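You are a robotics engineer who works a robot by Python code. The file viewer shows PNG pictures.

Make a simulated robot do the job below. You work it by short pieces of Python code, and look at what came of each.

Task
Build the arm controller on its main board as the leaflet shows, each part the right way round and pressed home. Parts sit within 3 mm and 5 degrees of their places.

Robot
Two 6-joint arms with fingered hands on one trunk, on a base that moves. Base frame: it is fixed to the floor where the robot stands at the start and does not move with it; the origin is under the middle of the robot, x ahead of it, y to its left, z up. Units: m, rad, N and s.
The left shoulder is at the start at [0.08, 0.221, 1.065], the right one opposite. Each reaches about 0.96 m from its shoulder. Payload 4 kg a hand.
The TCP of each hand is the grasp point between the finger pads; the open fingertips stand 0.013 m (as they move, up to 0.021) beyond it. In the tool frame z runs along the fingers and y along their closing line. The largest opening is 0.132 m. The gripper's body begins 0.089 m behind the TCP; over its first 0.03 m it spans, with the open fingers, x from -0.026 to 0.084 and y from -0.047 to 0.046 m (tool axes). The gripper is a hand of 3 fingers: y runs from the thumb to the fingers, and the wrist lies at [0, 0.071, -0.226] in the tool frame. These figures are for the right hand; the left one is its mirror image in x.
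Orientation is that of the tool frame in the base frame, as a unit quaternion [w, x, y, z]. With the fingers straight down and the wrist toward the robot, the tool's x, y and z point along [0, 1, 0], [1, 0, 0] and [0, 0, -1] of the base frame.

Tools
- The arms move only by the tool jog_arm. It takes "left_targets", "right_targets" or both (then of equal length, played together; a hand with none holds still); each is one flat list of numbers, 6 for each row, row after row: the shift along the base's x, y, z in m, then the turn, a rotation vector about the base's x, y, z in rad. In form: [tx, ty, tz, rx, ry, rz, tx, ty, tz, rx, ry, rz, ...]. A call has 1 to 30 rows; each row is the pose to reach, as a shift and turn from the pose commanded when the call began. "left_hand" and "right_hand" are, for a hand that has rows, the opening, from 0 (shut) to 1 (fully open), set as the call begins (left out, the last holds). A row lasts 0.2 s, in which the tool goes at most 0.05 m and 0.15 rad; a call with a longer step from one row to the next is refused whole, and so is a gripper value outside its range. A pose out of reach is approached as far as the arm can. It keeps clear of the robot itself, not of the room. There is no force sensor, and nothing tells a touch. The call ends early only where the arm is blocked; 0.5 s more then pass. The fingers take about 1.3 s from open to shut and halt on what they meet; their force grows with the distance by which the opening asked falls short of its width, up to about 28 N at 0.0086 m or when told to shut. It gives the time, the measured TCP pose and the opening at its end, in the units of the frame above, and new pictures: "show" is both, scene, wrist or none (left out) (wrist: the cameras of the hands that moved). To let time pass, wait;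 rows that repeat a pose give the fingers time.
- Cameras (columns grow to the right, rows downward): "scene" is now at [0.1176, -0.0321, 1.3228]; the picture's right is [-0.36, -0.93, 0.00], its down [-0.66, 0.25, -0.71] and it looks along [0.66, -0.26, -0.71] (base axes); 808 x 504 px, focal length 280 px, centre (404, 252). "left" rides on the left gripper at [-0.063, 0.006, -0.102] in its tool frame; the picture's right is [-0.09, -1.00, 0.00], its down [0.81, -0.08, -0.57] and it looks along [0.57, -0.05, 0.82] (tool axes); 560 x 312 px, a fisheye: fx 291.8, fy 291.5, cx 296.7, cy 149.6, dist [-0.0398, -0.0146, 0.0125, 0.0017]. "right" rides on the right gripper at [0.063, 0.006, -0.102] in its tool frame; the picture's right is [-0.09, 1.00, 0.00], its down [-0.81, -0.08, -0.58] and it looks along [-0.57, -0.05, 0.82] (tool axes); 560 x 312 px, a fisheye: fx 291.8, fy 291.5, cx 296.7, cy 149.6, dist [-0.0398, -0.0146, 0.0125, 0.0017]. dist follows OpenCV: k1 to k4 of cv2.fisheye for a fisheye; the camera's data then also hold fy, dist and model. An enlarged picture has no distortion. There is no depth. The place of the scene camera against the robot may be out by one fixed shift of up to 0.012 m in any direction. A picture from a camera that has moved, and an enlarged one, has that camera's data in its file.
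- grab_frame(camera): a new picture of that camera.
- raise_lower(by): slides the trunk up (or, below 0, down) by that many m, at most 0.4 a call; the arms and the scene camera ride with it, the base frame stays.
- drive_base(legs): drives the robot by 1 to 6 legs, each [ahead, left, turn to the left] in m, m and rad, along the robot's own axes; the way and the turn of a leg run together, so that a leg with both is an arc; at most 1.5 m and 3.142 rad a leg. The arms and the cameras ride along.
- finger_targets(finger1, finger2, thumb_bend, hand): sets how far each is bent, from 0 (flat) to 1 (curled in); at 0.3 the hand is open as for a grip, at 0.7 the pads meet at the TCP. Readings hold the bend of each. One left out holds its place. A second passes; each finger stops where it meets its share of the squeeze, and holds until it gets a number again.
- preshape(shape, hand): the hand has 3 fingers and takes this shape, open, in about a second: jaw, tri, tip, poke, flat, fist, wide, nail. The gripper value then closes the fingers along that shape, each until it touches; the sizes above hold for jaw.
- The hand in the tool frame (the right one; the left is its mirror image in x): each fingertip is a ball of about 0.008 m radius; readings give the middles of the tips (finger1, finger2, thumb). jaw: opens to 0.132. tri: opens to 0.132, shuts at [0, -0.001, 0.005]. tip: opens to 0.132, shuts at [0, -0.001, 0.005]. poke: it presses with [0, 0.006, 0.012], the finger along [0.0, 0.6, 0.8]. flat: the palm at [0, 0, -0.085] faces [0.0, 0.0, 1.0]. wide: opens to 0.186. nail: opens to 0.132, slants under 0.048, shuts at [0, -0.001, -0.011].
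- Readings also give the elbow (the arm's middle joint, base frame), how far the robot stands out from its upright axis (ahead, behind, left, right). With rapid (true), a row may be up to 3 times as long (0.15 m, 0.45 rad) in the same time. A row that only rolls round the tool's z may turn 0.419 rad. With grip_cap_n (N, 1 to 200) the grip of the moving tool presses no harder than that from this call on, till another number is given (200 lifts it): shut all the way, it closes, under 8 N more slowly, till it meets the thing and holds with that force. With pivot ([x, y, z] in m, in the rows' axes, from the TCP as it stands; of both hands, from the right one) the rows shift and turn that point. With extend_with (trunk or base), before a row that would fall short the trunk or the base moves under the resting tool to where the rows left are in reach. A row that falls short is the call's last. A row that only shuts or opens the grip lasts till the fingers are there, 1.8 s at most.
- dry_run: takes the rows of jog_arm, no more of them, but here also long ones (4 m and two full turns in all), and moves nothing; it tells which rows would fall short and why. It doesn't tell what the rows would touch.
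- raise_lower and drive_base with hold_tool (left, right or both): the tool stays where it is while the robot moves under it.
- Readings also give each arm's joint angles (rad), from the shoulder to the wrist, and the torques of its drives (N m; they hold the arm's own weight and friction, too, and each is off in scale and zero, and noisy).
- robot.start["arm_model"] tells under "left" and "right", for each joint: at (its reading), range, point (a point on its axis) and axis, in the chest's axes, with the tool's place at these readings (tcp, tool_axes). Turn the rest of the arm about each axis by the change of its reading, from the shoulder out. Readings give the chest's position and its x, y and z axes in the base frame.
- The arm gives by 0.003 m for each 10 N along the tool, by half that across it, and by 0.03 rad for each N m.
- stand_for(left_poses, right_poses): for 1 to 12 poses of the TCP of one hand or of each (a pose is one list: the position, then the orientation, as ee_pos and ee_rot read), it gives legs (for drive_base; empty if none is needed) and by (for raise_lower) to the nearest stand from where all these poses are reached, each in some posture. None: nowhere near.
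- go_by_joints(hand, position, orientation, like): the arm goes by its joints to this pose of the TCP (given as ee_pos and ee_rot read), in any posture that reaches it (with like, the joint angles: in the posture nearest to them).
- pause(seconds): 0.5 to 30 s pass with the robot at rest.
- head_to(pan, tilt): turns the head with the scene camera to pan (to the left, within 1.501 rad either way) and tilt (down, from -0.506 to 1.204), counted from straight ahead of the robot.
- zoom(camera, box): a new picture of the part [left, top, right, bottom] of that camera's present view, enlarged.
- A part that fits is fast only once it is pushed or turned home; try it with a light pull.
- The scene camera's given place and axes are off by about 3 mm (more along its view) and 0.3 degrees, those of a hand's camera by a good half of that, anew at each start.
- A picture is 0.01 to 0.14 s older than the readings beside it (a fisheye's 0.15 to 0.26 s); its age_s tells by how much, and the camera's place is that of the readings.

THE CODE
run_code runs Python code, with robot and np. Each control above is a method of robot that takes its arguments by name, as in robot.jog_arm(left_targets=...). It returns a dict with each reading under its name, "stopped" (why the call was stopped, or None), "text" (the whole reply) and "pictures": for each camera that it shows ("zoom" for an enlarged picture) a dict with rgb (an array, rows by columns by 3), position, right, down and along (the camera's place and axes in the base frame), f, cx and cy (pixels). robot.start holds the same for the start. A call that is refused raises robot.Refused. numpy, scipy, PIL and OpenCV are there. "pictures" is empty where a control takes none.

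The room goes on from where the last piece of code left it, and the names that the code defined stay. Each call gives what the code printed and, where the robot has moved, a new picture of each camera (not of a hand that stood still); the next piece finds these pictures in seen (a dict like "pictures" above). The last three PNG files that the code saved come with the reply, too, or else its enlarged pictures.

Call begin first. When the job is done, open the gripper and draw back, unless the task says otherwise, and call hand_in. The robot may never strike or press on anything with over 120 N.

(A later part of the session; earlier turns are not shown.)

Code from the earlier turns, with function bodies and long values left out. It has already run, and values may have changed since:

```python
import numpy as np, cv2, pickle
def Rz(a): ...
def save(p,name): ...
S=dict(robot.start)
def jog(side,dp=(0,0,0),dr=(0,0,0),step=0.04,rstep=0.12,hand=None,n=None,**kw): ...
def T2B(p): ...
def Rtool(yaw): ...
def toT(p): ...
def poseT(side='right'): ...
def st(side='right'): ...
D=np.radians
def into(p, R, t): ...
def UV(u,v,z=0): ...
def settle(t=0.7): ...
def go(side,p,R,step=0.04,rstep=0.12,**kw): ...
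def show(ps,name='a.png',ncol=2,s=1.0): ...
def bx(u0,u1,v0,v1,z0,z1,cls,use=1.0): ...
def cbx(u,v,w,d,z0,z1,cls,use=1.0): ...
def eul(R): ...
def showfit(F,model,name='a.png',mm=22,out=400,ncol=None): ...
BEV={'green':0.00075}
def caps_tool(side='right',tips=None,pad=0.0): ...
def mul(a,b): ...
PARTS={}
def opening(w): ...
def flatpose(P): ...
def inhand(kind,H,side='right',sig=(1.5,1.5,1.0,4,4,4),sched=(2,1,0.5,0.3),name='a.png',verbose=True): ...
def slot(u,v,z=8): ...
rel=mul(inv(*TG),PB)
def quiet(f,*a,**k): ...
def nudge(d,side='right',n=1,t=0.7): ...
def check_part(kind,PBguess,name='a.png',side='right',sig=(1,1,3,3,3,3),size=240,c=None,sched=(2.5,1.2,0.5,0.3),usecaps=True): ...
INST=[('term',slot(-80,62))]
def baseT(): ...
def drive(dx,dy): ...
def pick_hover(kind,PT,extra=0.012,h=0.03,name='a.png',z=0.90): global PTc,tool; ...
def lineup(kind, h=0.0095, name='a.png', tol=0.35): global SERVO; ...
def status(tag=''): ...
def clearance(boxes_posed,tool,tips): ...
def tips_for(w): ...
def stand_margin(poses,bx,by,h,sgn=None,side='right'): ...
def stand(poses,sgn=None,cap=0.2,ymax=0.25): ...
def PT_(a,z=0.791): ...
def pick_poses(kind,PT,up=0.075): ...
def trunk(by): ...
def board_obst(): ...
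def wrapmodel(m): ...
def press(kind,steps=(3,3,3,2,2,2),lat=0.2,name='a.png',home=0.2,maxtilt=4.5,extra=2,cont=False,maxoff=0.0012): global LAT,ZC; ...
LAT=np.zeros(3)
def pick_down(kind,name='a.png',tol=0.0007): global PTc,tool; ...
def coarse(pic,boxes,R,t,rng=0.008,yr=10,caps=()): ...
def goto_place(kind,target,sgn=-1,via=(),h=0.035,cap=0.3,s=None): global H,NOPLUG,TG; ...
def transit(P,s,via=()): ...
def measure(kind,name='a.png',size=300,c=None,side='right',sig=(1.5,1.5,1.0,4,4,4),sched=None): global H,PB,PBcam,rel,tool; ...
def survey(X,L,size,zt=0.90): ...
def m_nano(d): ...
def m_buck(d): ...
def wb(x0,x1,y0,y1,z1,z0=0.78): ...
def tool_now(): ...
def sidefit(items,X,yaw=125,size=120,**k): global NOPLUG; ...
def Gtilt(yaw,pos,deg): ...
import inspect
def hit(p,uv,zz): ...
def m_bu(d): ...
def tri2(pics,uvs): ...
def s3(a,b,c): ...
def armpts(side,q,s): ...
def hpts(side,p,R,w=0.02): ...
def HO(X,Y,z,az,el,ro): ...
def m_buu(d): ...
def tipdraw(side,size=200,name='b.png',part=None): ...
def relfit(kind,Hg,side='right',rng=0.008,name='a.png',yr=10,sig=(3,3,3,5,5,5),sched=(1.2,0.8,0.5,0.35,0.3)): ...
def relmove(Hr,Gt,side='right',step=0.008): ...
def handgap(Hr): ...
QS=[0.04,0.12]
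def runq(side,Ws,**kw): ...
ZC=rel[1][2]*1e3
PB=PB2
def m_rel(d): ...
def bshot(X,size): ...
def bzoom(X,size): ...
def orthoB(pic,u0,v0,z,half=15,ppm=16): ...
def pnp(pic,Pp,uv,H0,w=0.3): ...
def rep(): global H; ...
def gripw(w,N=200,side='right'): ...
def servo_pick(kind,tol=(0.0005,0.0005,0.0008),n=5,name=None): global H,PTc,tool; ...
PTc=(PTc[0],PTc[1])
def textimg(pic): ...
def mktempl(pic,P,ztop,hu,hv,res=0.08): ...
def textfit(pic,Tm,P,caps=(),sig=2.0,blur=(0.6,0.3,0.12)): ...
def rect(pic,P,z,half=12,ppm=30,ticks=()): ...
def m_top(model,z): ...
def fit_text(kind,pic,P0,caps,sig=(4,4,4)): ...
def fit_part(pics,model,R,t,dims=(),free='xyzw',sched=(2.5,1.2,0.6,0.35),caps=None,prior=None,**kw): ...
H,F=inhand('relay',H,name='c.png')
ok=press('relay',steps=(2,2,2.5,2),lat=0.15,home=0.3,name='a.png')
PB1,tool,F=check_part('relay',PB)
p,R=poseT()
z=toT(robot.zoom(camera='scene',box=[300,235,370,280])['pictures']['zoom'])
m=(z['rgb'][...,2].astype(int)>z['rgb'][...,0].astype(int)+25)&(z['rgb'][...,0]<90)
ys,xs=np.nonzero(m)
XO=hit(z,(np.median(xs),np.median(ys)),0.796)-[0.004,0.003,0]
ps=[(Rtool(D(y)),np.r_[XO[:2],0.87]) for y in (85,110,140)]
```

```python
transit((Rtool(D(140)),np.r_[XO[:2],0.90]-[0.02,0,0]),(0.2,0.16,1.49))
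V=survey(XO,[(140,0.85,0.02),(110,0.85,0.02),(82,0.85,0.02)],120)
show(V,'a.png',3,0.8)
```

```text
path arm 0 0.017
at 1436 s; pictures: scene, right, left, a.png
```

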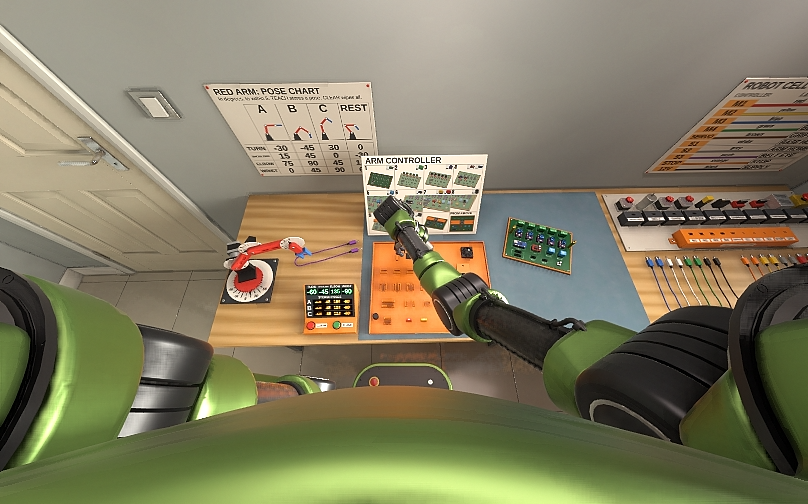

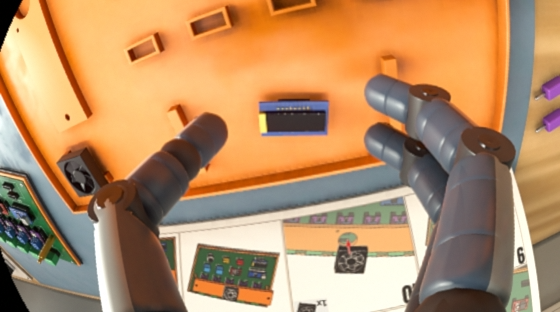

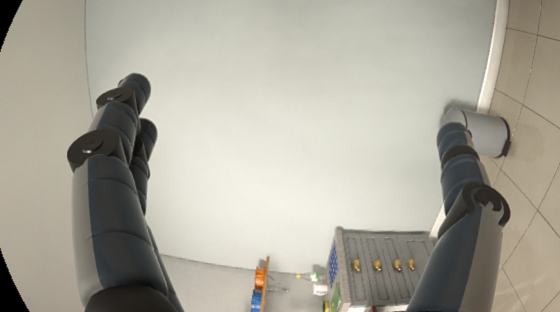

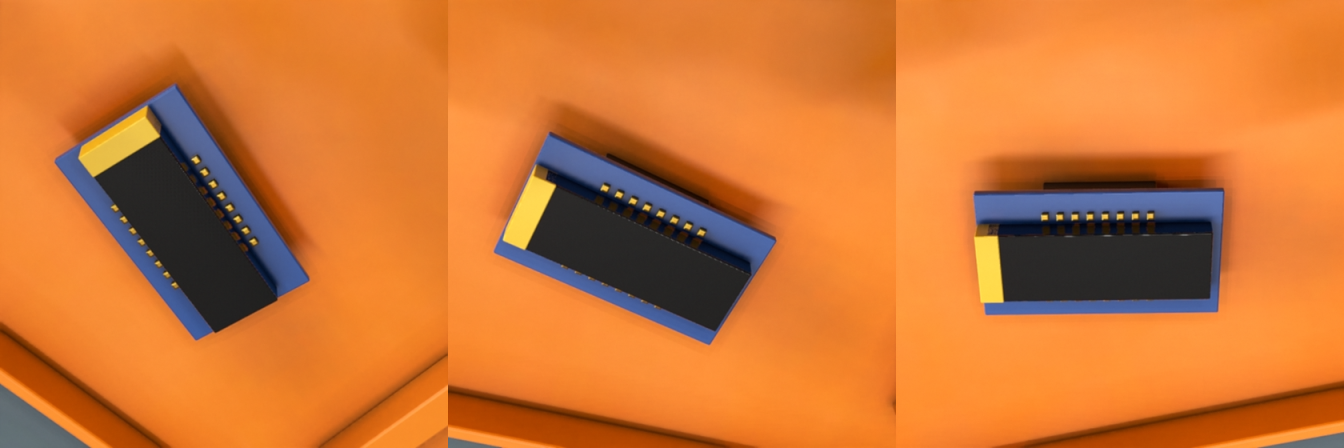

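```python
fn=PARTS['nano']['model']; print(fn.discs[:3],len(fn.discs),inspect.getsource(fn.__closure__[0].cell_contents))
NOPLUG=False
def m_oled0(d): return [cbx(0,0,d[0],d[1],0,1.6,'pcb'),bx(d[2],d[3],-d[5]/2,d[5]/2,1.6,d[6],'black',0.6),bx(d[3],d[4],-d[5]/2,d[5]/2,1.6,d[7],'yellow',0.6),cbx(0,8,20,3,-8.3,0,'black',0),cbx(0,-8,20,3,-8.3,0,'black',0)]
d0=[42,24,-20,16,20,13,5,5]
R0,t0_=coarse(V[2],m_oled0(d0),Rz(D(-10)),np.array([0.7622,0.1203,0.7935]),0.006,7.5); print(eul(R0),t0_)
F=fit_part(V,m_oled0,R0,t0_,dims=d0,free='xyzw',sched=(2,1.2,0.8)); print(F['t'],eul(F['R']),F['stat'])
F=fit_part(V,m_oled0,F['R'],F['t'],dims=d0,free='xyzw',fitdims=[0,1,2,3,4,5,6,7],camfree=0.0006,sched=(1.2,0.8,0.5,0.3)); print(F['t'],eul(F['R']),F['stat'],np.round(F['dims'],2)); showfit(F,m_oled0,mm=27,out=440)
```

```text
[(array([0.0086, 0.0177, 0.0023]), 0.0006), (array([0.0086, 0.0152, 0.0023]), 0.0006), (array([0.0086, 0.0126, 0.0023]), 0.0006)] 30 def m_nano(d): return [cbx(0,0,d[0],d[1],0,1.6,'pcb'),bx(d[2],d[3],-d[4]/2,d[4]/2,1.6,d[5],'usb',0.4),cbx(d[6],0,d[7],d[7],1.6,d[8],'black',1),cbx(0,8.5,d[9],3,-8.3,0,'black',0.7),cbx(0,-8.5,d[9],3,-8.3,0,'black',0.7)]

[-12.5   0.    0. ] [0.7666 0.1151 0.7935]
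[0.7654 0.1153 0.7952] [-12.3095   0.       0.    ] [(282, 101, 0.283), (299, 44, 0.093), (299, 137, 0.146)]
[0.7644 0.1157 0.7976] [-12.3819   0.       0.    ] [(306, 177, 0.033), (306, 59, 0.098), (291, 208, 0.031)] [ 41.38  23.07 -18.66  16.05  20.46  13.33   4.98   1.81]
at 1436 s; pictures: a.png
```

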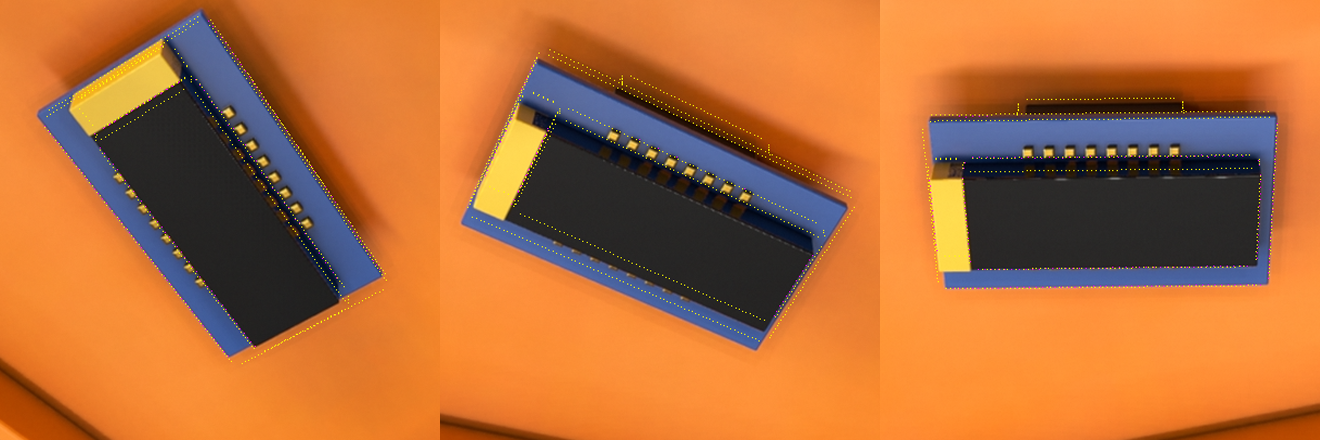

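```python
def m_pcb(d): return [cbx(0,0,d[0],d[1],0,1.6,'pcb'),bx(-19,20,-6.5,6.5,1.6,5.5,'black',0)]
VP=[]
for v in V:
    R0,t0_=coarse(v,m_pcb([42,24]),Rz(D(-12.4)),np.array([0.766,0.1153,0.7935]),0.004,2.5)
    F=fit_part([v],m_pcb,R0,t0_,dims=[42,24],free='xyzw',sched=(1.2,0.8,0.5,0.3)); print(F['t'],eul(F['R']).round(2),F['stat']); VP.append(into(v,F['R'],F['t']))
F=fit_part([V[2]],m_pcb,F['R'],F['t'],dims=[42,24],free='xyzw',fitdims=[1],sched=(0.5,0.3)); print(F['dims'],F['t'])
def s3(a,b,c): return [None if q is None else np.array([q[0]-448*i,q[1]])/0.8 for i,q in enumerate((a,b,c))]
for nm,q in [('glass left-front top',((277,299),(751,274),(1213,235))),('glass left-back top',((216,332),(715,330),(1211,299))),('glass/yellow front',((160,138),(556,186),(999,238))),('glass/yellow back',((95,177),(526,250),(1002,302))),('yellow end front',((146,117),(534,176),(976,237))),('yellow end back',((80,157),(503,241),(981,302))),('pin first front',((196,160),(605,188),(1045,217))),('pin last front',((253,242),(700,233),(1150,216))),('pin back',((116,208),None,None))]:
    if q[1] is None: continue
    X,e=tri2(VP,s3(*q)); print(nm,'u %.2f v %.2f z %.2f'%(-X[1]*1e3,X[0]*1e3,X[2]*1e3),np.abs(e).max())
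```

```text
[0.7666 0.1166 0.7917] [-12.35   0.     0.  ] [(158, 99, 0.014)]
[0.7713 0.1167 0.7883] [-12.25   0.     0.  ] [(158, 117, 0.018)]
[0.7709 0.1152 0.7867] [-12.27   0.     0.  ] [(158, 130, 0.016)]
[42.     23.9989] [0.7709 0.1152 0.7867]
glass left-front top u -19.06 v -6.37 z 5.40 1.4
glass left-back top u -19.07 v 6.38 z 5.70 1.4
glass/yellow front u 17.77 v -7.49 z 8.19 5.2
glass/yellow back u 18.02 v 4.65 z 9.38 2.6
yellow end front u 21.67 v -7.59 z 8.12 5.1
yellow end back u 21.91 v 4.84 z 9.05 2.4
pin first front u 9.98 v -8.86 z 3.59 4.6
pin last front u -8.29 v -8.30 z 2.62 3.1
at 1436 s; pictures: none, as the robot has not moved
```

```python
Q=[]
for q in [((176,88),(550,135),(974,193)),((309,281),(776,240),(1224,190)),((197,340),(710,345),(1218,312)),((55,161),(495,251),(985,315)),((196,160),(605,188),(1045,217)),((253,242),(700,233),(1150,216))]:
    X,e=tri2(V,s3(*q)); Q.append(X); print(X,np.round(e,1).tolist())
Q=np.array(Q); print(np.linalg.norm(np.roll(Q[:4],-1,0)-Q[:4],axis=1),np.linalg.norm(Q[4]-Q[5]))
for v in V: print(v['position'],v['f'])
C=np.array([hit(z,uv,0.7951) for uv in [(394,281),(276,258),(299,198),(416,221)]]); print(C,np.linalg.norm(np.roll(C,-1,0)-C,axis=1))
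```

```text
[0.7501 0.0982 0.7971] [[-3.1, 4.1], [3.2, -7.4], [-1.2, 3.2]]
[0.759  0.1382 0.7966] [[-2.7, 3.7], [2.9, -6.4], [-1.3, 2.5]]
[0.7816 0.1332 0.7971] [[-3.3, 5.6], [2.6, -7.0], [-1.7, 1.3]]
[0.7727 0.093  0.7972] [[-3.3, 5.9], [1.9, -6.1], [-1.6, 0.4]]
[0.7564 0.1084 0.7978] [[-3.7, 5.2], [3.3, -7.0], [-1.9, 1.7]]
[0.7602 0.1254 0.7978] [[-3.5, 4.7], [3.6, -7.2], [-1.8, 2.3]]
[0.041  0.0232 0.0412 0.0232] 0.01738344926200882
[0.7029 0.0628 0.9478] 1286.2
[0.6859 0.1001 0.9492] 1280.8
[0.683  0.1372 0.9504] 1282.1
[[0.7572 0.1045 0.7951]
 [0.7658 0.1455 0.7951]
 [0.7886 0.1406 0.7951]
 [0.7799 0.0996 0.7951]] [0.0419 0.0233 0.0419 0.0232]
at 1436 s; pictures: none, as the robot has not moved
```

```python
VP=[]
for v in V:
    R0,t0_=coarse(v,m_pcb([42,23.2]),Rz(D(-12.4)),np.array([0.766,0.1153,0.7945]),0.004,2.5)
    F=fit_part([v],m_pcb,R0,t0_,dims=[42,23.2],free='xyzw',fitdims=[1],sched=(1.5,1.2,0.8,0.5,0.3)); print(F['t'],eul(F['R']).round(2),F['stat'],F['dims']); VP.append(into(v,F['R'],F['t']))
for nm,q in [('glass left-front top',((277,299),(751,274),(1213,235))),('glass left-back top',((216,332),(715,330),(1211,299))),('glass/yellow front',((160,138),(556,186),(999,238))),('glass/yellow back',((95,177),(526,250),(1002,302))),('yellow end front',((146,117),(534,176),(976,237))),('yellow end back',((80,157),(503,241),(981,302))),('pin first front',((196,160),(605,188),(1045,217))),('pin last front',((253,242),(700,233),(1150,216)))]:
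    X,e=tri2(VP,s3(*q)); print(nm,'u %.2f v %.2f z %.2f'%(-X[1]*1e3,X[0]*1e3,X[2]*1e3),np.abs(e).max())
show([rect(VP[2],(np.eye(3),np.zeros(3)),zz,half=24,ppm=14,ticks=[(21,11.6),(8.9,8)]) for zz in (1.6,2.4)],'a.png',2)
```

```text
[0.7667 0.1165 0.7918] [-12.33   0.     0.  ] [(158, 97, 0.013)] [42.     23.7893]
[0.7685 0.1155 0.7933] [-12.24   0.     0.  ] [(156, 125, 0.017)] [42.     23.2231]
[0.7668 0.1135 0.7933] [-12.24   0.     0.  ] [(156, 101, 0.017)] [42.     22.9832]
glass left-front top u -20.71 v -5.05 z 2.48 3.8
glass left-back top u -20.88 v 7.91 z 2.24 4.8
glass/yellow front u 15.60 v -5.02 z 2.58 5.3
glass/yellow back u 15.81 v 7.56 z 3.22 3.8
yellow end front u 19.53 v -5.00 z 2.21 5.2
yellow end back u 19.73 v 7.89 z 2.58 5.2
pin first front u 7.84 v -6.67 z -1.39 4.8
pin last front u -10.19 v -6.66 z -1.01 4.9
at 1436 s; pictures: a.png
```

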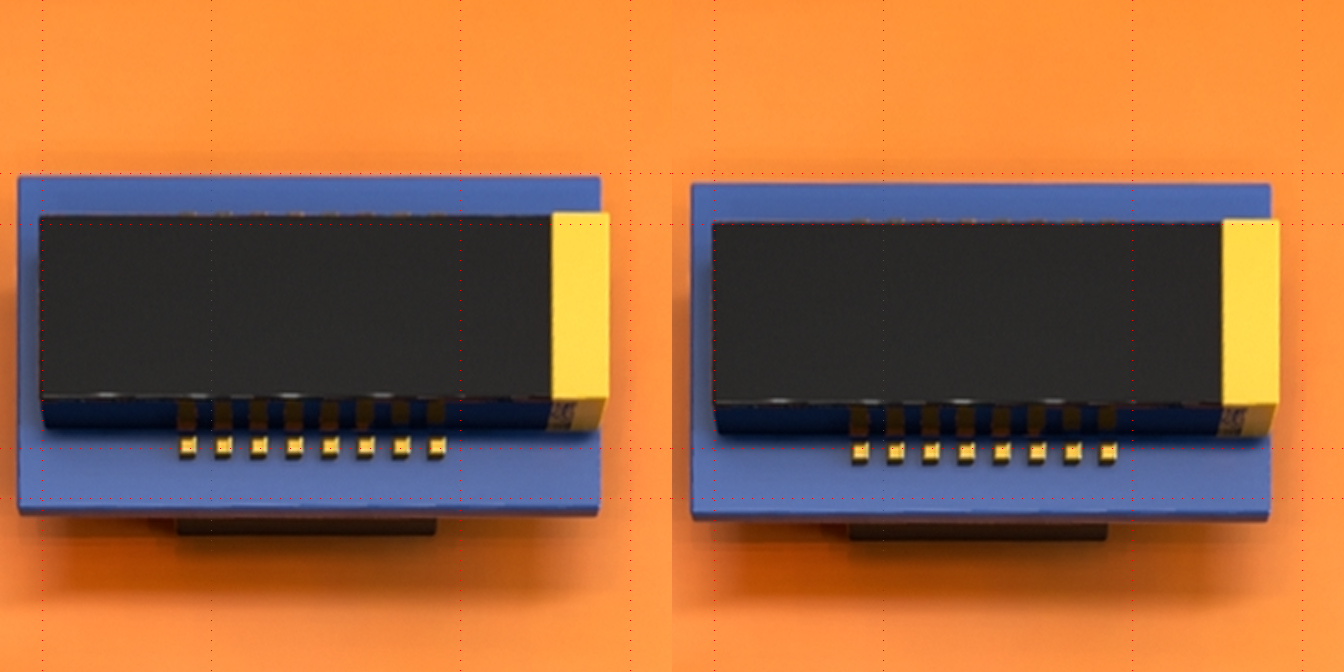

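```python
def m_oled1(d): return [cbx(0,0,d[0],d[1],0,1.6,'pcb'),bx(d[2],d[3],-d[5]/2,d[5]/2,1.6,d[6],'black',0.6),bx(d[3],d[4],-d[5]/2,d[5]/2,1.6,d[6],'yellow',0.6),cbx(0,8,d[7],3,-8.3,0,'black',0.5),cbx(0,-8,d[7],3,-8.3,0,'black',0.5)]
m_oled1.discs=[(UV((i-3.5)*2.54,-8,2.3),0.0006) for i in range(8)]
m_oled=wrapmodel(m_oled1); BEV['yellow']=0.0001
d0=[41.8,23.8,-19,17,21,12.8,5.6,19.5]
R0,t0_=F['R'],F['t']+F['R']@UV(-1.85,-0.4,0)
for v in (V[2],V[1],V[0]):
    R1,t1=coarse(v,m_oled(d0),R0,t0_,0.0024,0.1)
    G=fit_part([v],m_oled,R1,t1,dims=d0,free='xyzw',sched=(1.0,0.7,0.5,0.3)); print(G['t'],eul(G['R']).round(2),G['stat'])
    G2=fit_part([v],m_oled,G['R'],G['t'],dims=d0,free='xyzw',fitdims=[0,1,2,3,4,5,6,7],sched=(0.6,0.4,0.3)); print('   ',G2['t'],G2['stat'],np.round(G2['dims'],2))
    if v is V[2]: showfit(G,m_oled,'a.png',mm=27,out=700); showfit(G2,m_oled,'b.png',mm=27,out=700); GO=G
```

```text
[0.7672 0.1152 0.7926] [-11.98   0.     0.  ] [(311, 206, 0.113)]
    [0.7662 0.1154 0.7949] [(326, 285, 0.02)] [ 41.74  22.73 -18.96  16.5   20.5   13.21   4.92  18.96]
[0.7682 0.1154 0.7934] [-12.33   0.     0.  ] [(326, 164, 0.11)]
    [0.767  0.1151 0.7958] [(324, 265, 0.027)] [ 41.67  22.83 -19.21  16.2   20.29  13.3    4.76  20.13]
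[0.7664 0.1162 0.7922] [-12.29   0.     0.  ] [(283, 175, 0.07)]
    [0.7663 0.116  0.7927] [(286, 221, 0.013)] [ 42.17  23.63 -19.04  16.46  20.52  12.53   6.03  19.5 ]
at 1436 s; pictures: a.png, b.png
```

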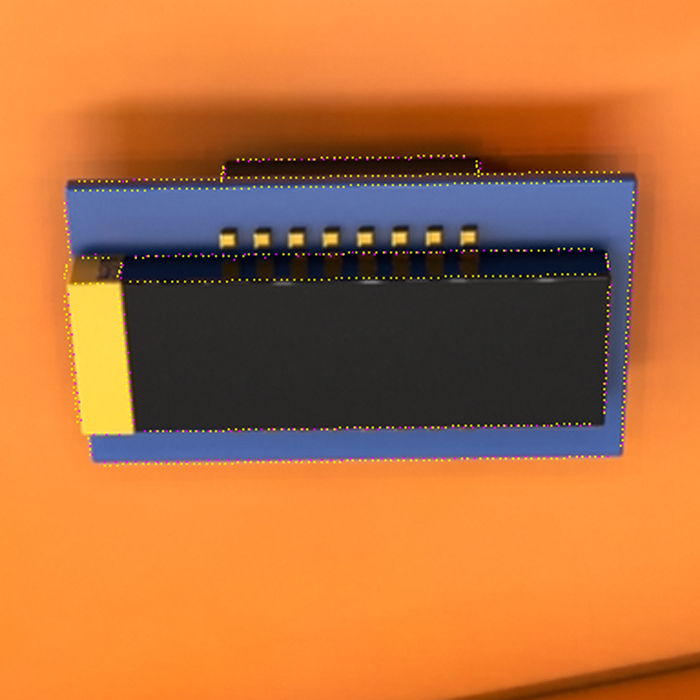

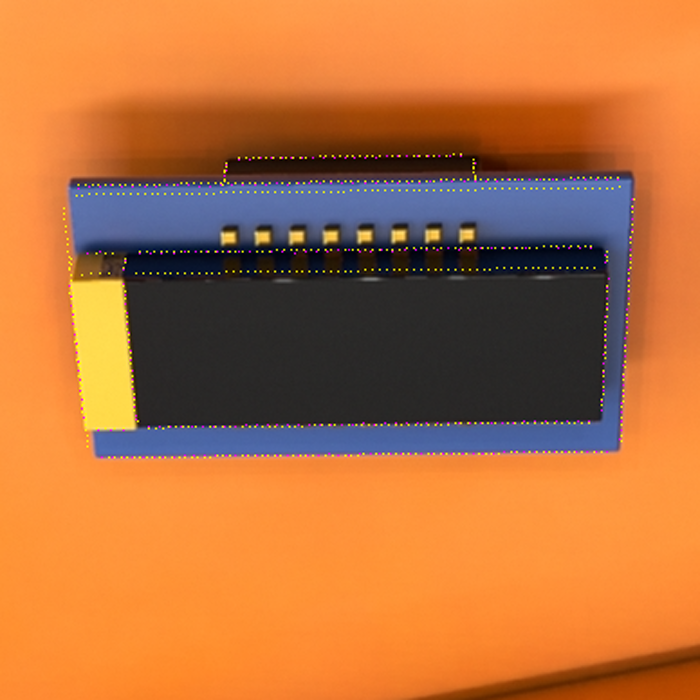

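```python
GO_=(Rtool(D(90)),np.array([0.0,0.0003,0.0069])); print(GO_[0].round(2))
PARTS['oled']=dict(model=m_oled,dims=[42,23.8,-19,16.5,20.5,12.7,5.8,19.5],mid=0.002,size=150,width=0.042,G=GO_,mm=32,pre=0.016)
for w in (0.038,0.046,0.05): print([clearance([o for o in board_obst() if o[0]!='board'],mul(slot(-72,-67,zz),GO_),tips_for(w)) for zz in (16,11,8)],clearance(board_obst(),mul(slot(-72,-67,11),GO_),tips_for(w)))
PTo=PT_((-12.2,0.767,0.1152),0.7935)
ps=pick_poses('oled',PTo,up=0.085); print(stand_margin(ps,*np.r_[baseT()[:2],S['chest position'][2]]),stand(ps,-1))
F=pick_hover('oled',PTo,extra=0.009,z=0.85)
```

```text
[[-1.  0.  0.]
 [ 0.  1.  0.]
 [ 0.  0. -1.]]
[(np.float64(9.0), 'nano-72', 3), (np.float64(8.0), 'nano-72', 3), (np.float64(8.1), 'nano-72', 3)] (np.float64(4.6), 'board', 0)
[(np.float64(10.2), 'nano-72', 3), (np.float64(9.3), 'nano-72', 3), (np.float64(9.3), 'nano-72', 3)] (np.float64(4.6), 'board', 0)
[(np.float64(11.0), 'nano-72', 3), (np.float64(10.2), 'nano-72', 3), (np.float64(10.2), 'nano-72', 3)] (np.float64(4.6), 'board', 0)
-9 [0.1135 0.2    0.24   1.49  ]
part T [0.7665 0.1167 0.7929] [-12.3   0.2   0. ] [(309, 234, 0.085)] | tool-grasp mm [ 0.15 -0.32 28.03] deg [-0.2  0.   0. ]
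at 1440 s; pictures: scene, right, a.png
```

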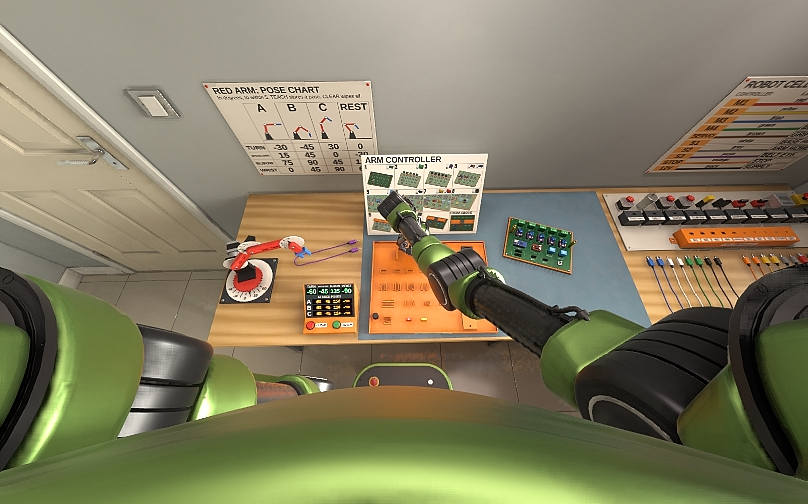

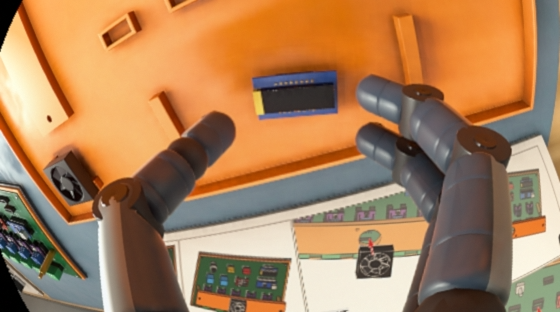

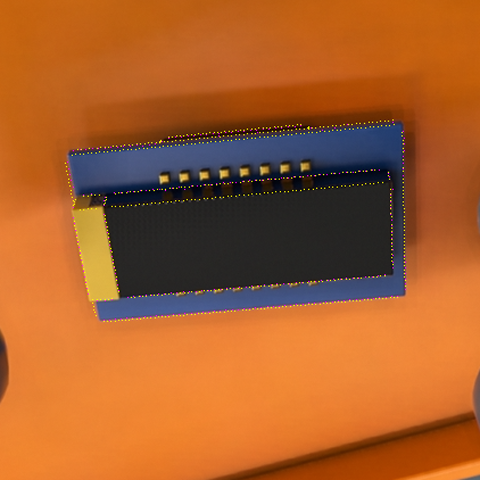

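```python
ps=pick_poses('oled',flatpose(PTc),up=0.06)
for by in (0.16,0.2,0.24,0.28):
    print(by,[(round(h,2),round(stand_margin(ps,0.2,by,h,-1),2)) for h in np.arange(1.34,1.52,0.03)])
print(S['stands out'])
```

```text
0.16 [(np.float64(1.34), np.float64(-0.18)), (np.float64(1.37), np.float64(-0.12)), (np.float64(1.4), np.float64(-0.05)), (np.float64(1.43), np.float64(0.03)), (np.float64(1.46), np.float64(0.08)), (np.float64(1.49), -9)]
0.2 [(np.float64(1.34), np.float64(-0.16)), (np.float64(1.37), np.float64(-0.1)), (np.float64(1.4), np.float64(-0.03)), (np.float64(1.43), np.float64(0.04)), (np.float64(1.46), np.float64(0.12)), (np.float64(1.49), np.float64(0.02))]
0.24 [(np.float64(1.34), np.float64(-0.14)), (np.float64(1.37), np.float64(-0.08)), (np.float64(1.4), np.float64(-0.01)), (np.float64(1.43), np.float64(0.06)), (np.float64(1.46), np.float64(0.13)), (np.float64(1.49), np.float64(0.11))]
0.28 [(np.float64(1.34), np.float64(-0.11)), (np.float64(1.37), np.float64(-0.04)), (np.float64(1.4), np.float64(0.02)), (np.float64(1.43), np.float64(0.09)), (np.float64(1.46), np.float64(0.16)), (np.float64(1.49), np.float64(0.16))]
[0.638, 0.29, 0.726, 0.315]
at 1440 s; pictures: none, as the robot has not moved
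```

```python
F=None; ps=pick_poses('oled',flatpose(PTc),up=0.07); p,R=poseT(); go('right',p+[-0.015,0,0.05],R,step=0.02)
transit(ps[-1],(0.2,0.24,1.47)); F=pick_hover('oled',flatpose(PTc),extra=0.008,z=0.86,name=None)
PARTS['oled']['G']=(GO_[0],np.array([0,0.0003,0.0085])); F=pick_down('oled',tol=0.01,name=None)
PARTS['oled']['G']=(GO_[0],np.array([0,0.0003,0.0072])); servo_pick('oled',name='a.png',tol=(0.0004,0.0006,0.0005)); print(PTc[1],tool[1],S['right_fingertips'])
```

```text
Traceback (most recent call last):
  File "code205", line 2, in <module>
    transit(ps[-1],(0.2,0.24,1.47)); F=pick_hover('oled',flatpose(PTc),extra=0.008,z=0.86,name=None)
    ~~~~~~~^^^^^^^^^^^^^^^^^^^^^^^^
  File "code98", line 16, in transit
    if best is None: raise Halt('path unsafe')
                     ^^^^^^^^^^^^^^^^^^^^^^^^^
Halt: path unsafe
at 1441 s; pictures: scene, right
```

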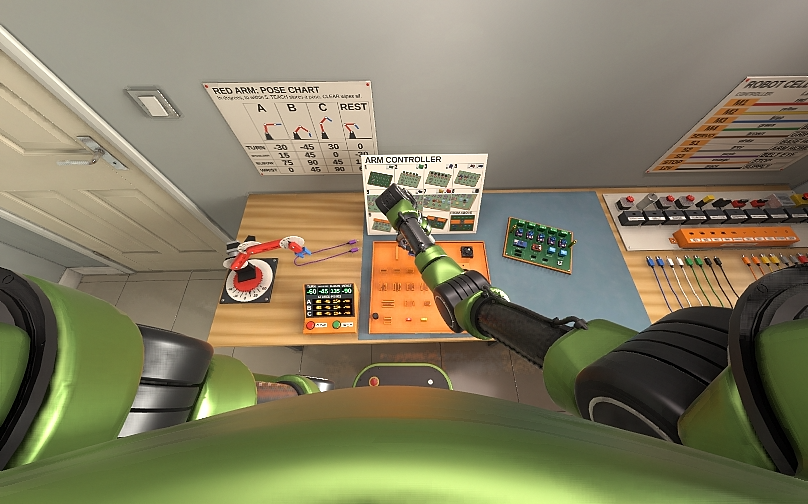

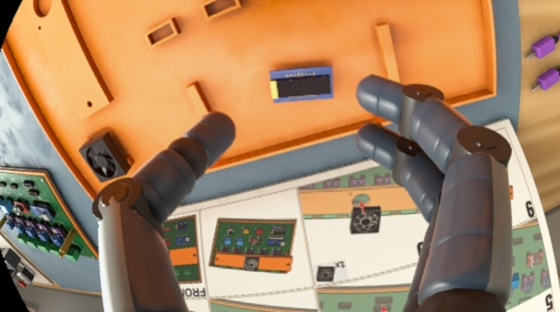

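```python
b=baseT(); drive(0.2-b[0],0.24-b[1]); trunk(1.47-S['chest position'][2]); st()
F=pick_hover('oled',flatpose(PTc),extra=0.008,z=0.85,name=None)
PARTS['oled']['G']=(GO_[0],np.array([0,0.0003,0.0087])); F=pick_down('oled',tol=0.01,name=None)
PARTS['oled']['G']=(GO_[0],np.array([0,0.0003,0.0072])); servo_pick('oled',name='a.png',tol=(0.0004,0.0006,0.0005)); print(PTc[1],tool[1],S['right_fingertips'])
```

```text
base [0.2003 0.2392 0.002 ]
right T [0.7486 0.1949 0.8591] yaw 77.51 tilt 0.11 q [-0.468, 0.471, 0.0, 1.016, -0.557, -1.916, -0.962] w 0.0507 t 1443.8
part T [0.767  0.1158 0.7936] [-12.4   0.    0. ] [(309, 200, 0.1)] | tool-grasp mm [-0.18  0.36 28.89] deg [ 0.4 -0.5 -0.4]
part T [0.7678 0.1154 0.794 ] [-12.5   0.   -0. ] [(308, 193, 0.096)] | tool-grasp mm [-0.49  0.06 16.32] deg [-0.1  0.2  0.1]
part T [0.7669 0.1157 0.7939] [-12.3   0.2   0.1] [(310, 215, 0.067)] | tool-grasp mm [ 0.73  0.24 -0.82] deg [-0.2 -0.4 -0. ]
  servo err [ 0.71 -0.25  0.79] [(310, 214, 0.073)]
  servo err [ 0.72 -0.25  0.84] [(310, 210, 0.07)]
  servo err [-0.63 -0.39 -0.42] [(310, 213, 0.072)]
  servo err [-0.18  2.72  0.82] [(310, 148, 0.057)]
  servo err [ 0.16 -2.87 -0.9 ] [(308, 217, 0.071)]
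[0.7664 0.1158 0.7933] [0.7673 0.1188 0.7996] [[0.012, 0.0332, 0.0052], [-0.0122, 0.0327, 0.0061], [-0.0003, -0.0352, 0.0037]]
at 1456 s; pictures: scene, right, left, a.png
```

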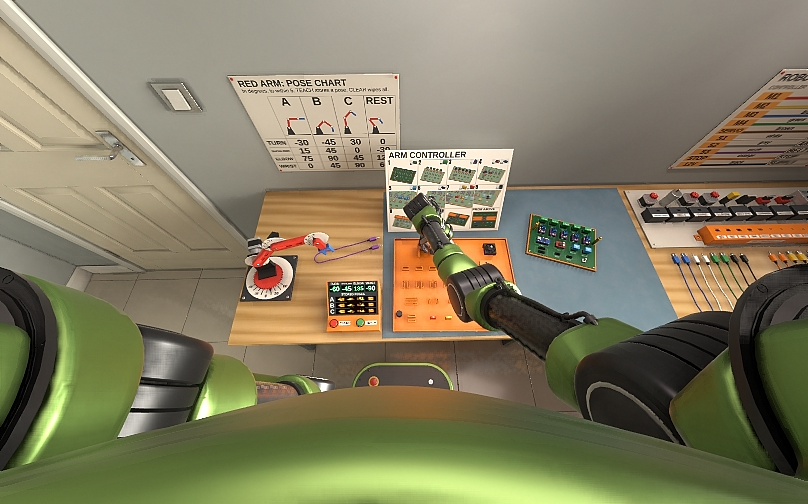

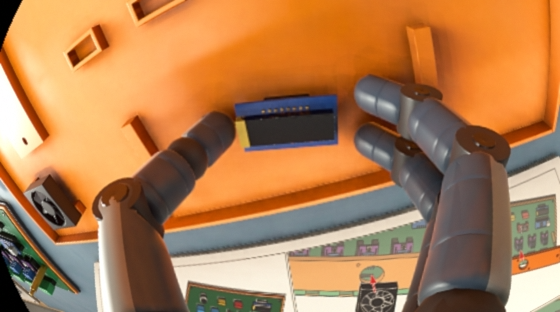

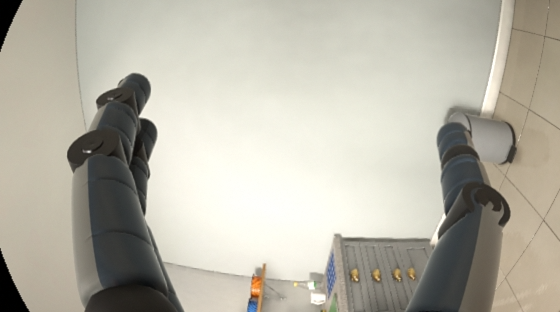

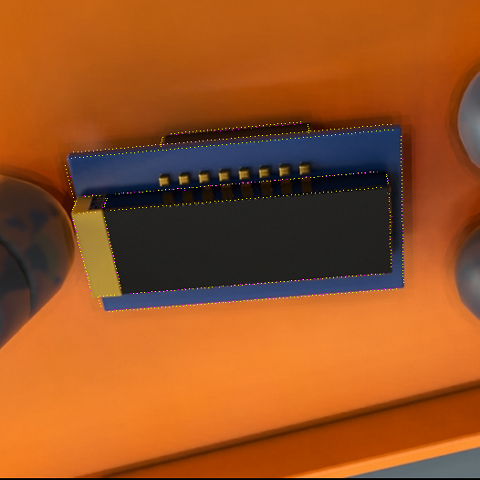

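```python
jog('right',T2B(tool[0]@np.array([0.1,-2.7,-0.6])*1e-3),n=2); settle()
H=(H[0],H[1]-np.array([0.1,-2.7,-0.6])*1e-3); H,F=relfit('oled',H,rng=0,sig=(1,1,1,0.3,0.3,1),name=None); pic=F['pics'][0]
show([rect(pic,H,zz,half=24,ppm=14,ticks=tk) for zz,tk in ((1.6,[(21,12),(8.89,8)]),(5.8,[(19,6.35),(16.5,6.35),(20.5,6.35)]))],'a.png',2)
G2=fit_part([pic],m_oled,H[0],H[1],dims=PARTS['oled']['dims'],free='xy',fitdims=[0,1,2,3,4,5,6,7],sched=(0.4,0.3,0.2),caps=[caps_tool(pad=0.0005)]); print(G2['t']*1e3,G2['stat'],np.round(G2['dims'],2)); showfit(G2,m_oled,'b.png',mm=27,out=800)
```

```text
part in tool [ 0.6  -0.44  6.98] rot [ 0.1  0.5 -0.2] [(310, 222, 0.059)] sd [0.11 0.03 0.18 0.24 0.21 0.17] | tool-grasp [ 0.54  0.13 -0.21]
[ 0.5727 -0.4453  6.9793] [(313, 239, 0.011)] [ 42.09  23.59 -19.12  16.64  20.6   12.9    5.67  19.98]
at 1457 s; pictures: scene, a.png, b.png
```

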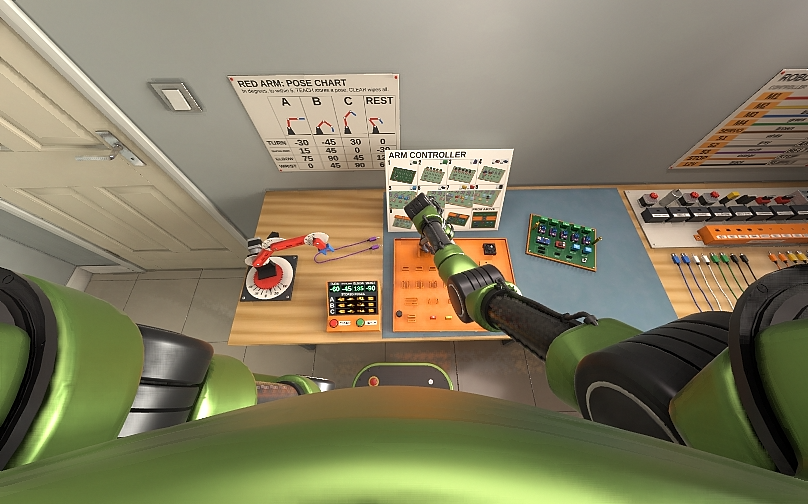

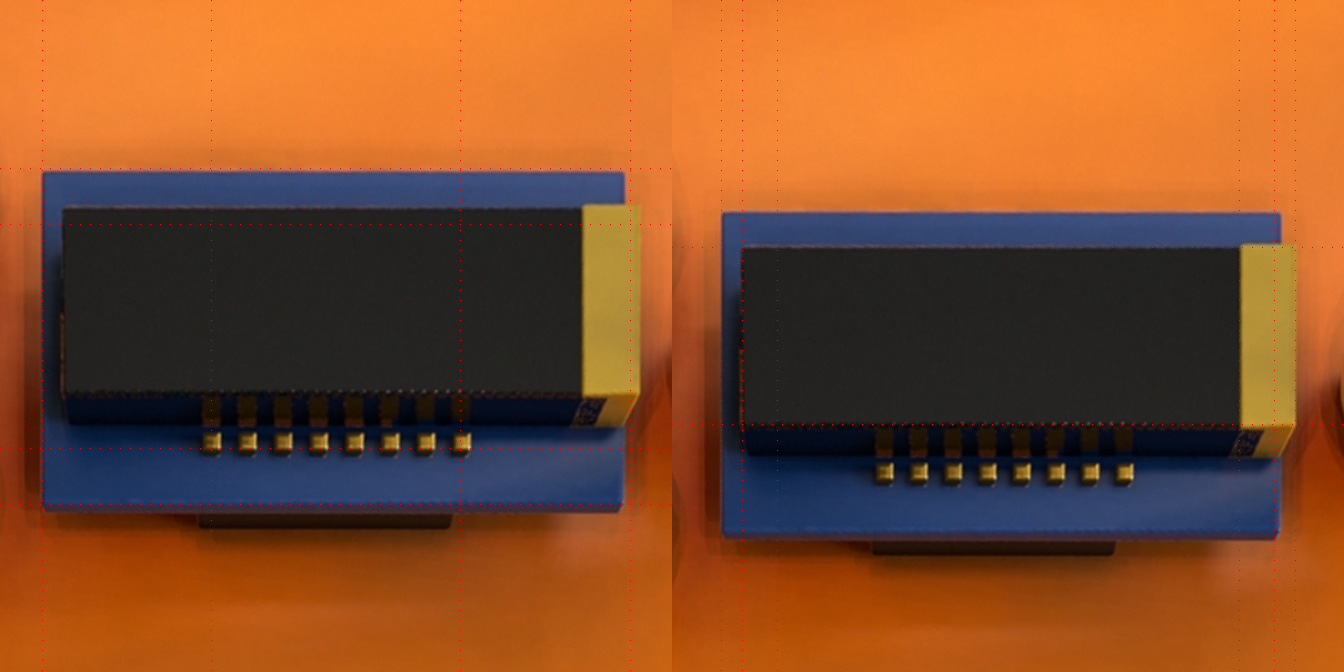

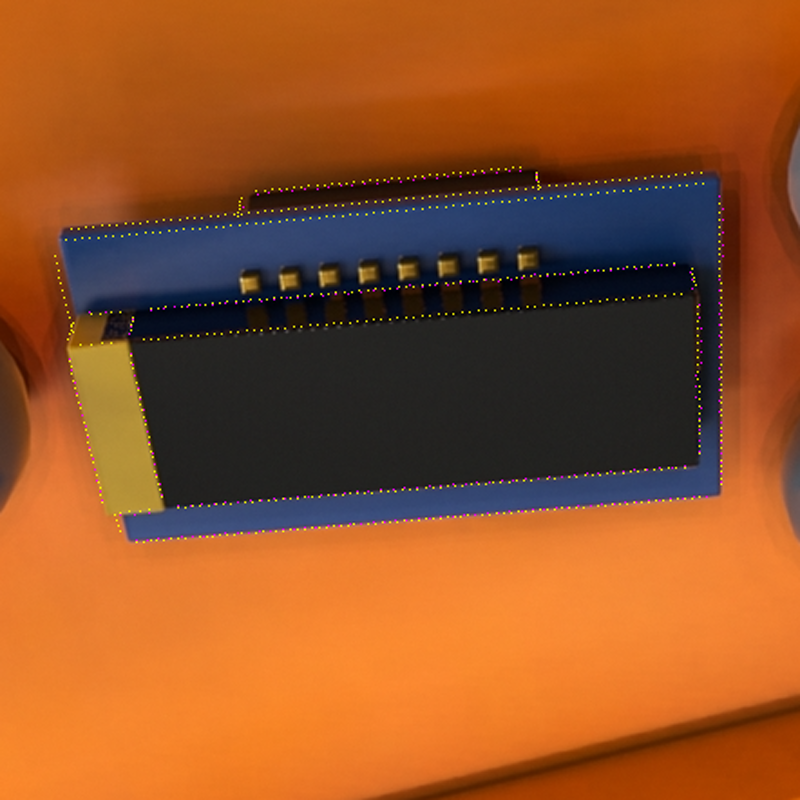

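```python
PARTS['oled']['dims']=[41.65,23.6,-19.0,16.75,20.7,12.9,5.67,20]
jog('right',T2B(tool[0]@np.array([0.55,0,0])*1e-3)); settle(); H,F=relfit('oled',H,rng=0,sig=(1,1,1,0.3,0.3,1),name=None)
gripw(0.0445); gripw(0.0365); H,F=inhand('oled',H,name=None)
jog('right',[0,0,0.006],n=3); settle(1); H,F=inhand('oled',H,name=None); settle(6); H,F=inhand('oled',H); print(S['right_fingertips'])
```

```text
part in tool [-0.54  0.16  6.39] rot [-0.2  0.4 -0.4] [(312, 219, 0.029)] sd [0.11 0.04 0.18 0.25 0.2  0.18] | tool-grasp [-0.59 -0.44 -0.82]
asked 44.5 reads 44.0 [[11.7, 29.7, 6.1], [-12.2, 30.0, 5.5], [0.6, -30.7, 5.2]]
asked 36.5 reads 39.3 [[11.4, 26.8, 4.9], [-12.2, 27.1, 4.9], [0.1, -28.2, 2.7]]
in hand mm [-0.69 -0.37  6.37] rot(tool axes) [-0.62  1.63 -1.12] sd [0.13 0.06 0.21 0.48 0.26 0.29] [(312, 208, 0.027)]
in hand mm [-0.73 -0.5   6.43] rot(tool axes) [-1.17  1.52 -1.02] sd [0.13 0.06 0.21 0.47 0.26 0.28] [(310, 204, 0.035)]
in hand mm [-0.69 -0.47  6.28] rot(tool axes) [-1.2   1.53 -1.04] sd [0.13 0.05 0.21 0.46 0.26 0.28] [(310, 209, 0.037)]
[[0.0114, 0.0268, 0.0049], [-0.0122, 0.0271, 0.0049], [0.0001, -0.0282, 0.0027]]
at 1470 s; pictures: scene, right, a.png
```

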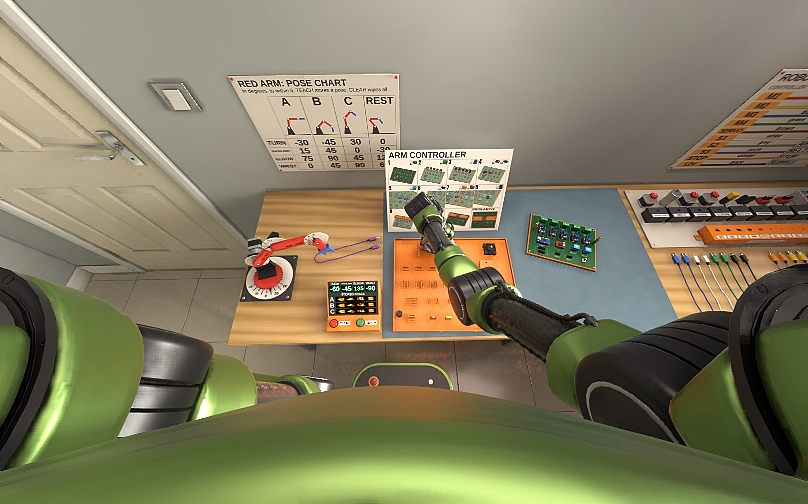

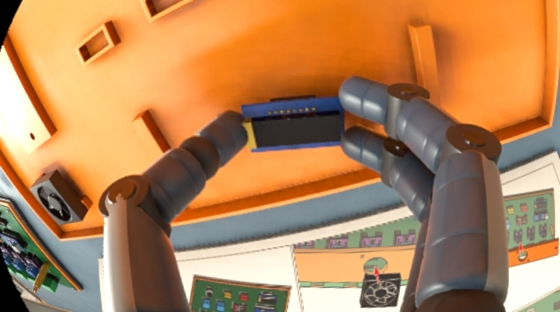

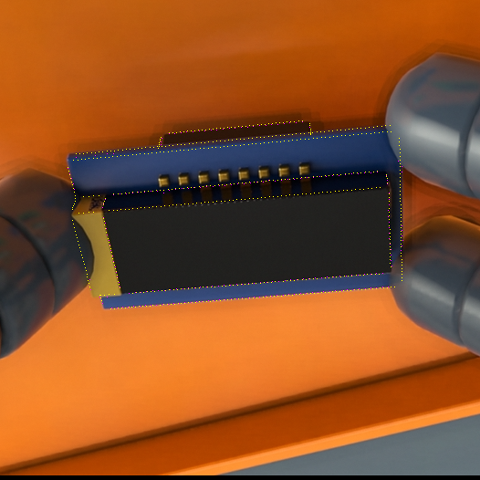

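```python
jog('right',T2B([-0.01,0,0.03]),n=4); trunk(0.065); st()
QS[:]=[0.02,0.07]
goto_place('oled',slot(-72,-67),sgn=-1,cap=0.2); measure('oled','both',c=UV(-50,-30,0))
```

```text
right T [0.7561 0.1167 0.9014] yaw 77.36 tilt 0.34 q [-0.326, 0.4, 0.0, 1.063, -0.602, -1.817, -1.066] w 0.0396 t 1472.5
stand [0.2  0.24 1.43] 0.25
path arm 0 0.005
clearance [(np.float64(11.7), 'nano-72', 3), (np.float64(5.1), 'board', 0), (np.float64(0.1), 'board', 0)]
board: n 470 inl 409 res 0.028 shift mm [ 0.2  0.7 -0.2] rot [-0.01  0.05 -0.04]
in hand [-0.53 -0.62  6.22] [-2.2  0.3 -1.2] sd [0.11 0.05 0.19 0.47 0.28 0.26] [(309, 244, 0.04)] >> seat [ 0.81 -0.36 33.92] ypr [-0.06  0.77  0.51]
at 1481 s; pictures: scene, right, left, b.png, a.png
```

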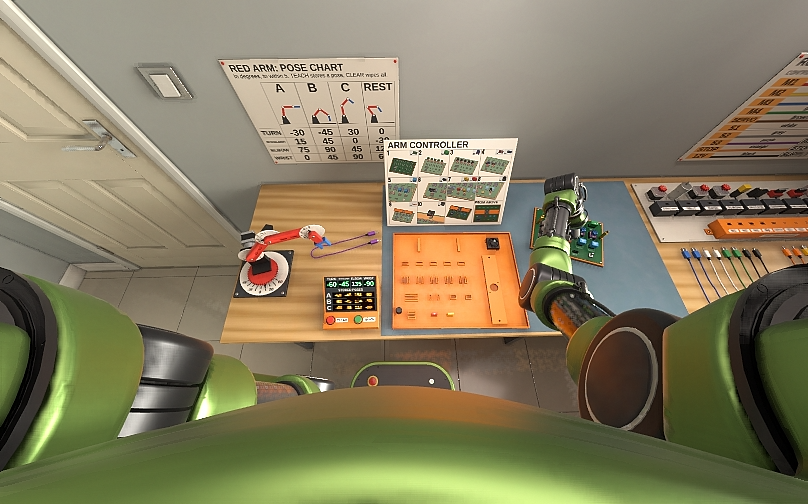

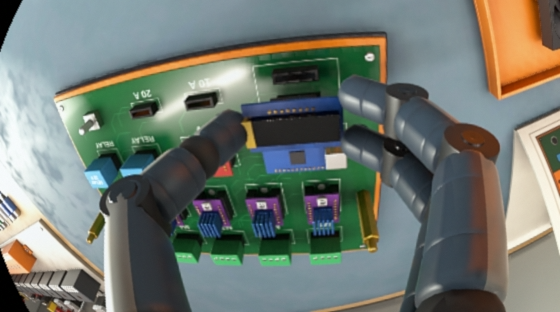

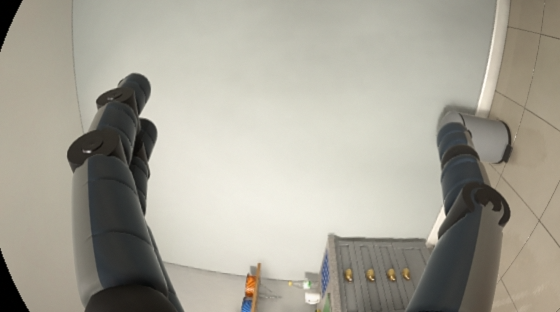

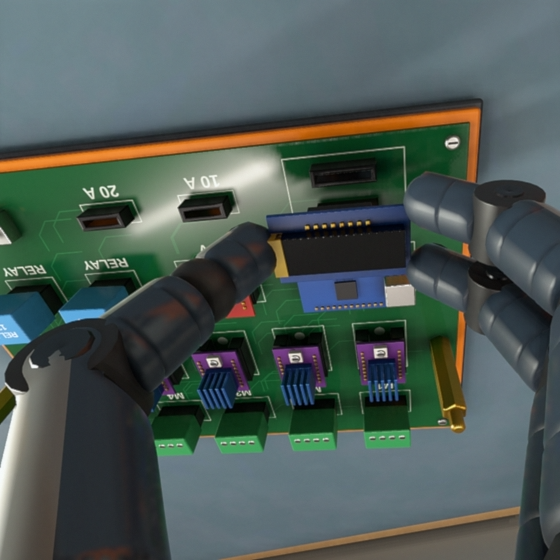

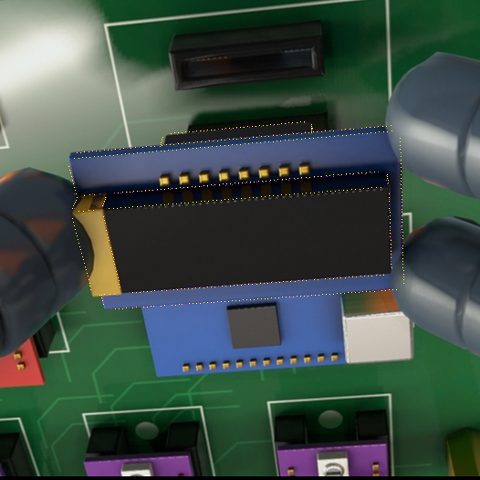

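```python
pb=PBcam; tl=tool
show([orthoB(bzoom(UV(-72,-75,7.5),80),-72,-75,7.5),orthoB(bzoom(UV(-16,-66,7.5),80),-16,-66,7.5)],'b.png',2)
_measure=globals().get('_measure',measure); MC=[None]
def measure(kind,name='a.png',**kw):
    if MC[0] is not None and 'c' not in kw: kw['c']=MC[0]
    return _measure(kind,name,**kw)
MC[0]=UV(-50,-35,0)
lineup('oled',h=0.0115,name='a.png')
```

```text
board: n 424 inl 400 res 0.013 shift mm [ 0.2  0.6 -0.3] rot [-0.02  0.05 -0.05]
in hand mm [-0.58 -0.62  6.29] rot(tool axes) [-2.14  0.3  -1.18] sd [0.11 0.05 0.19 0.47 0.28 0.27] [(309, 240, 0.036)]
>> seat err (v,-u,z) mm [ 0.83 -0.34 33.92] plug tip [ 0.75 -0.28] yaw,pitch,roll [-0.06  0.77  0.5 ] | tool z 48.19
  at [-0.01 -0.26 13.38] ypr [-0.07  0.52  0.27]
  at [-0.05 -0.49 11.52] ypr [-0.01  0.54  0.32]
aim centre [-0.02 -0.16 11.51]
at 1486 s; pictures: scene, right, b.png, a.png
```

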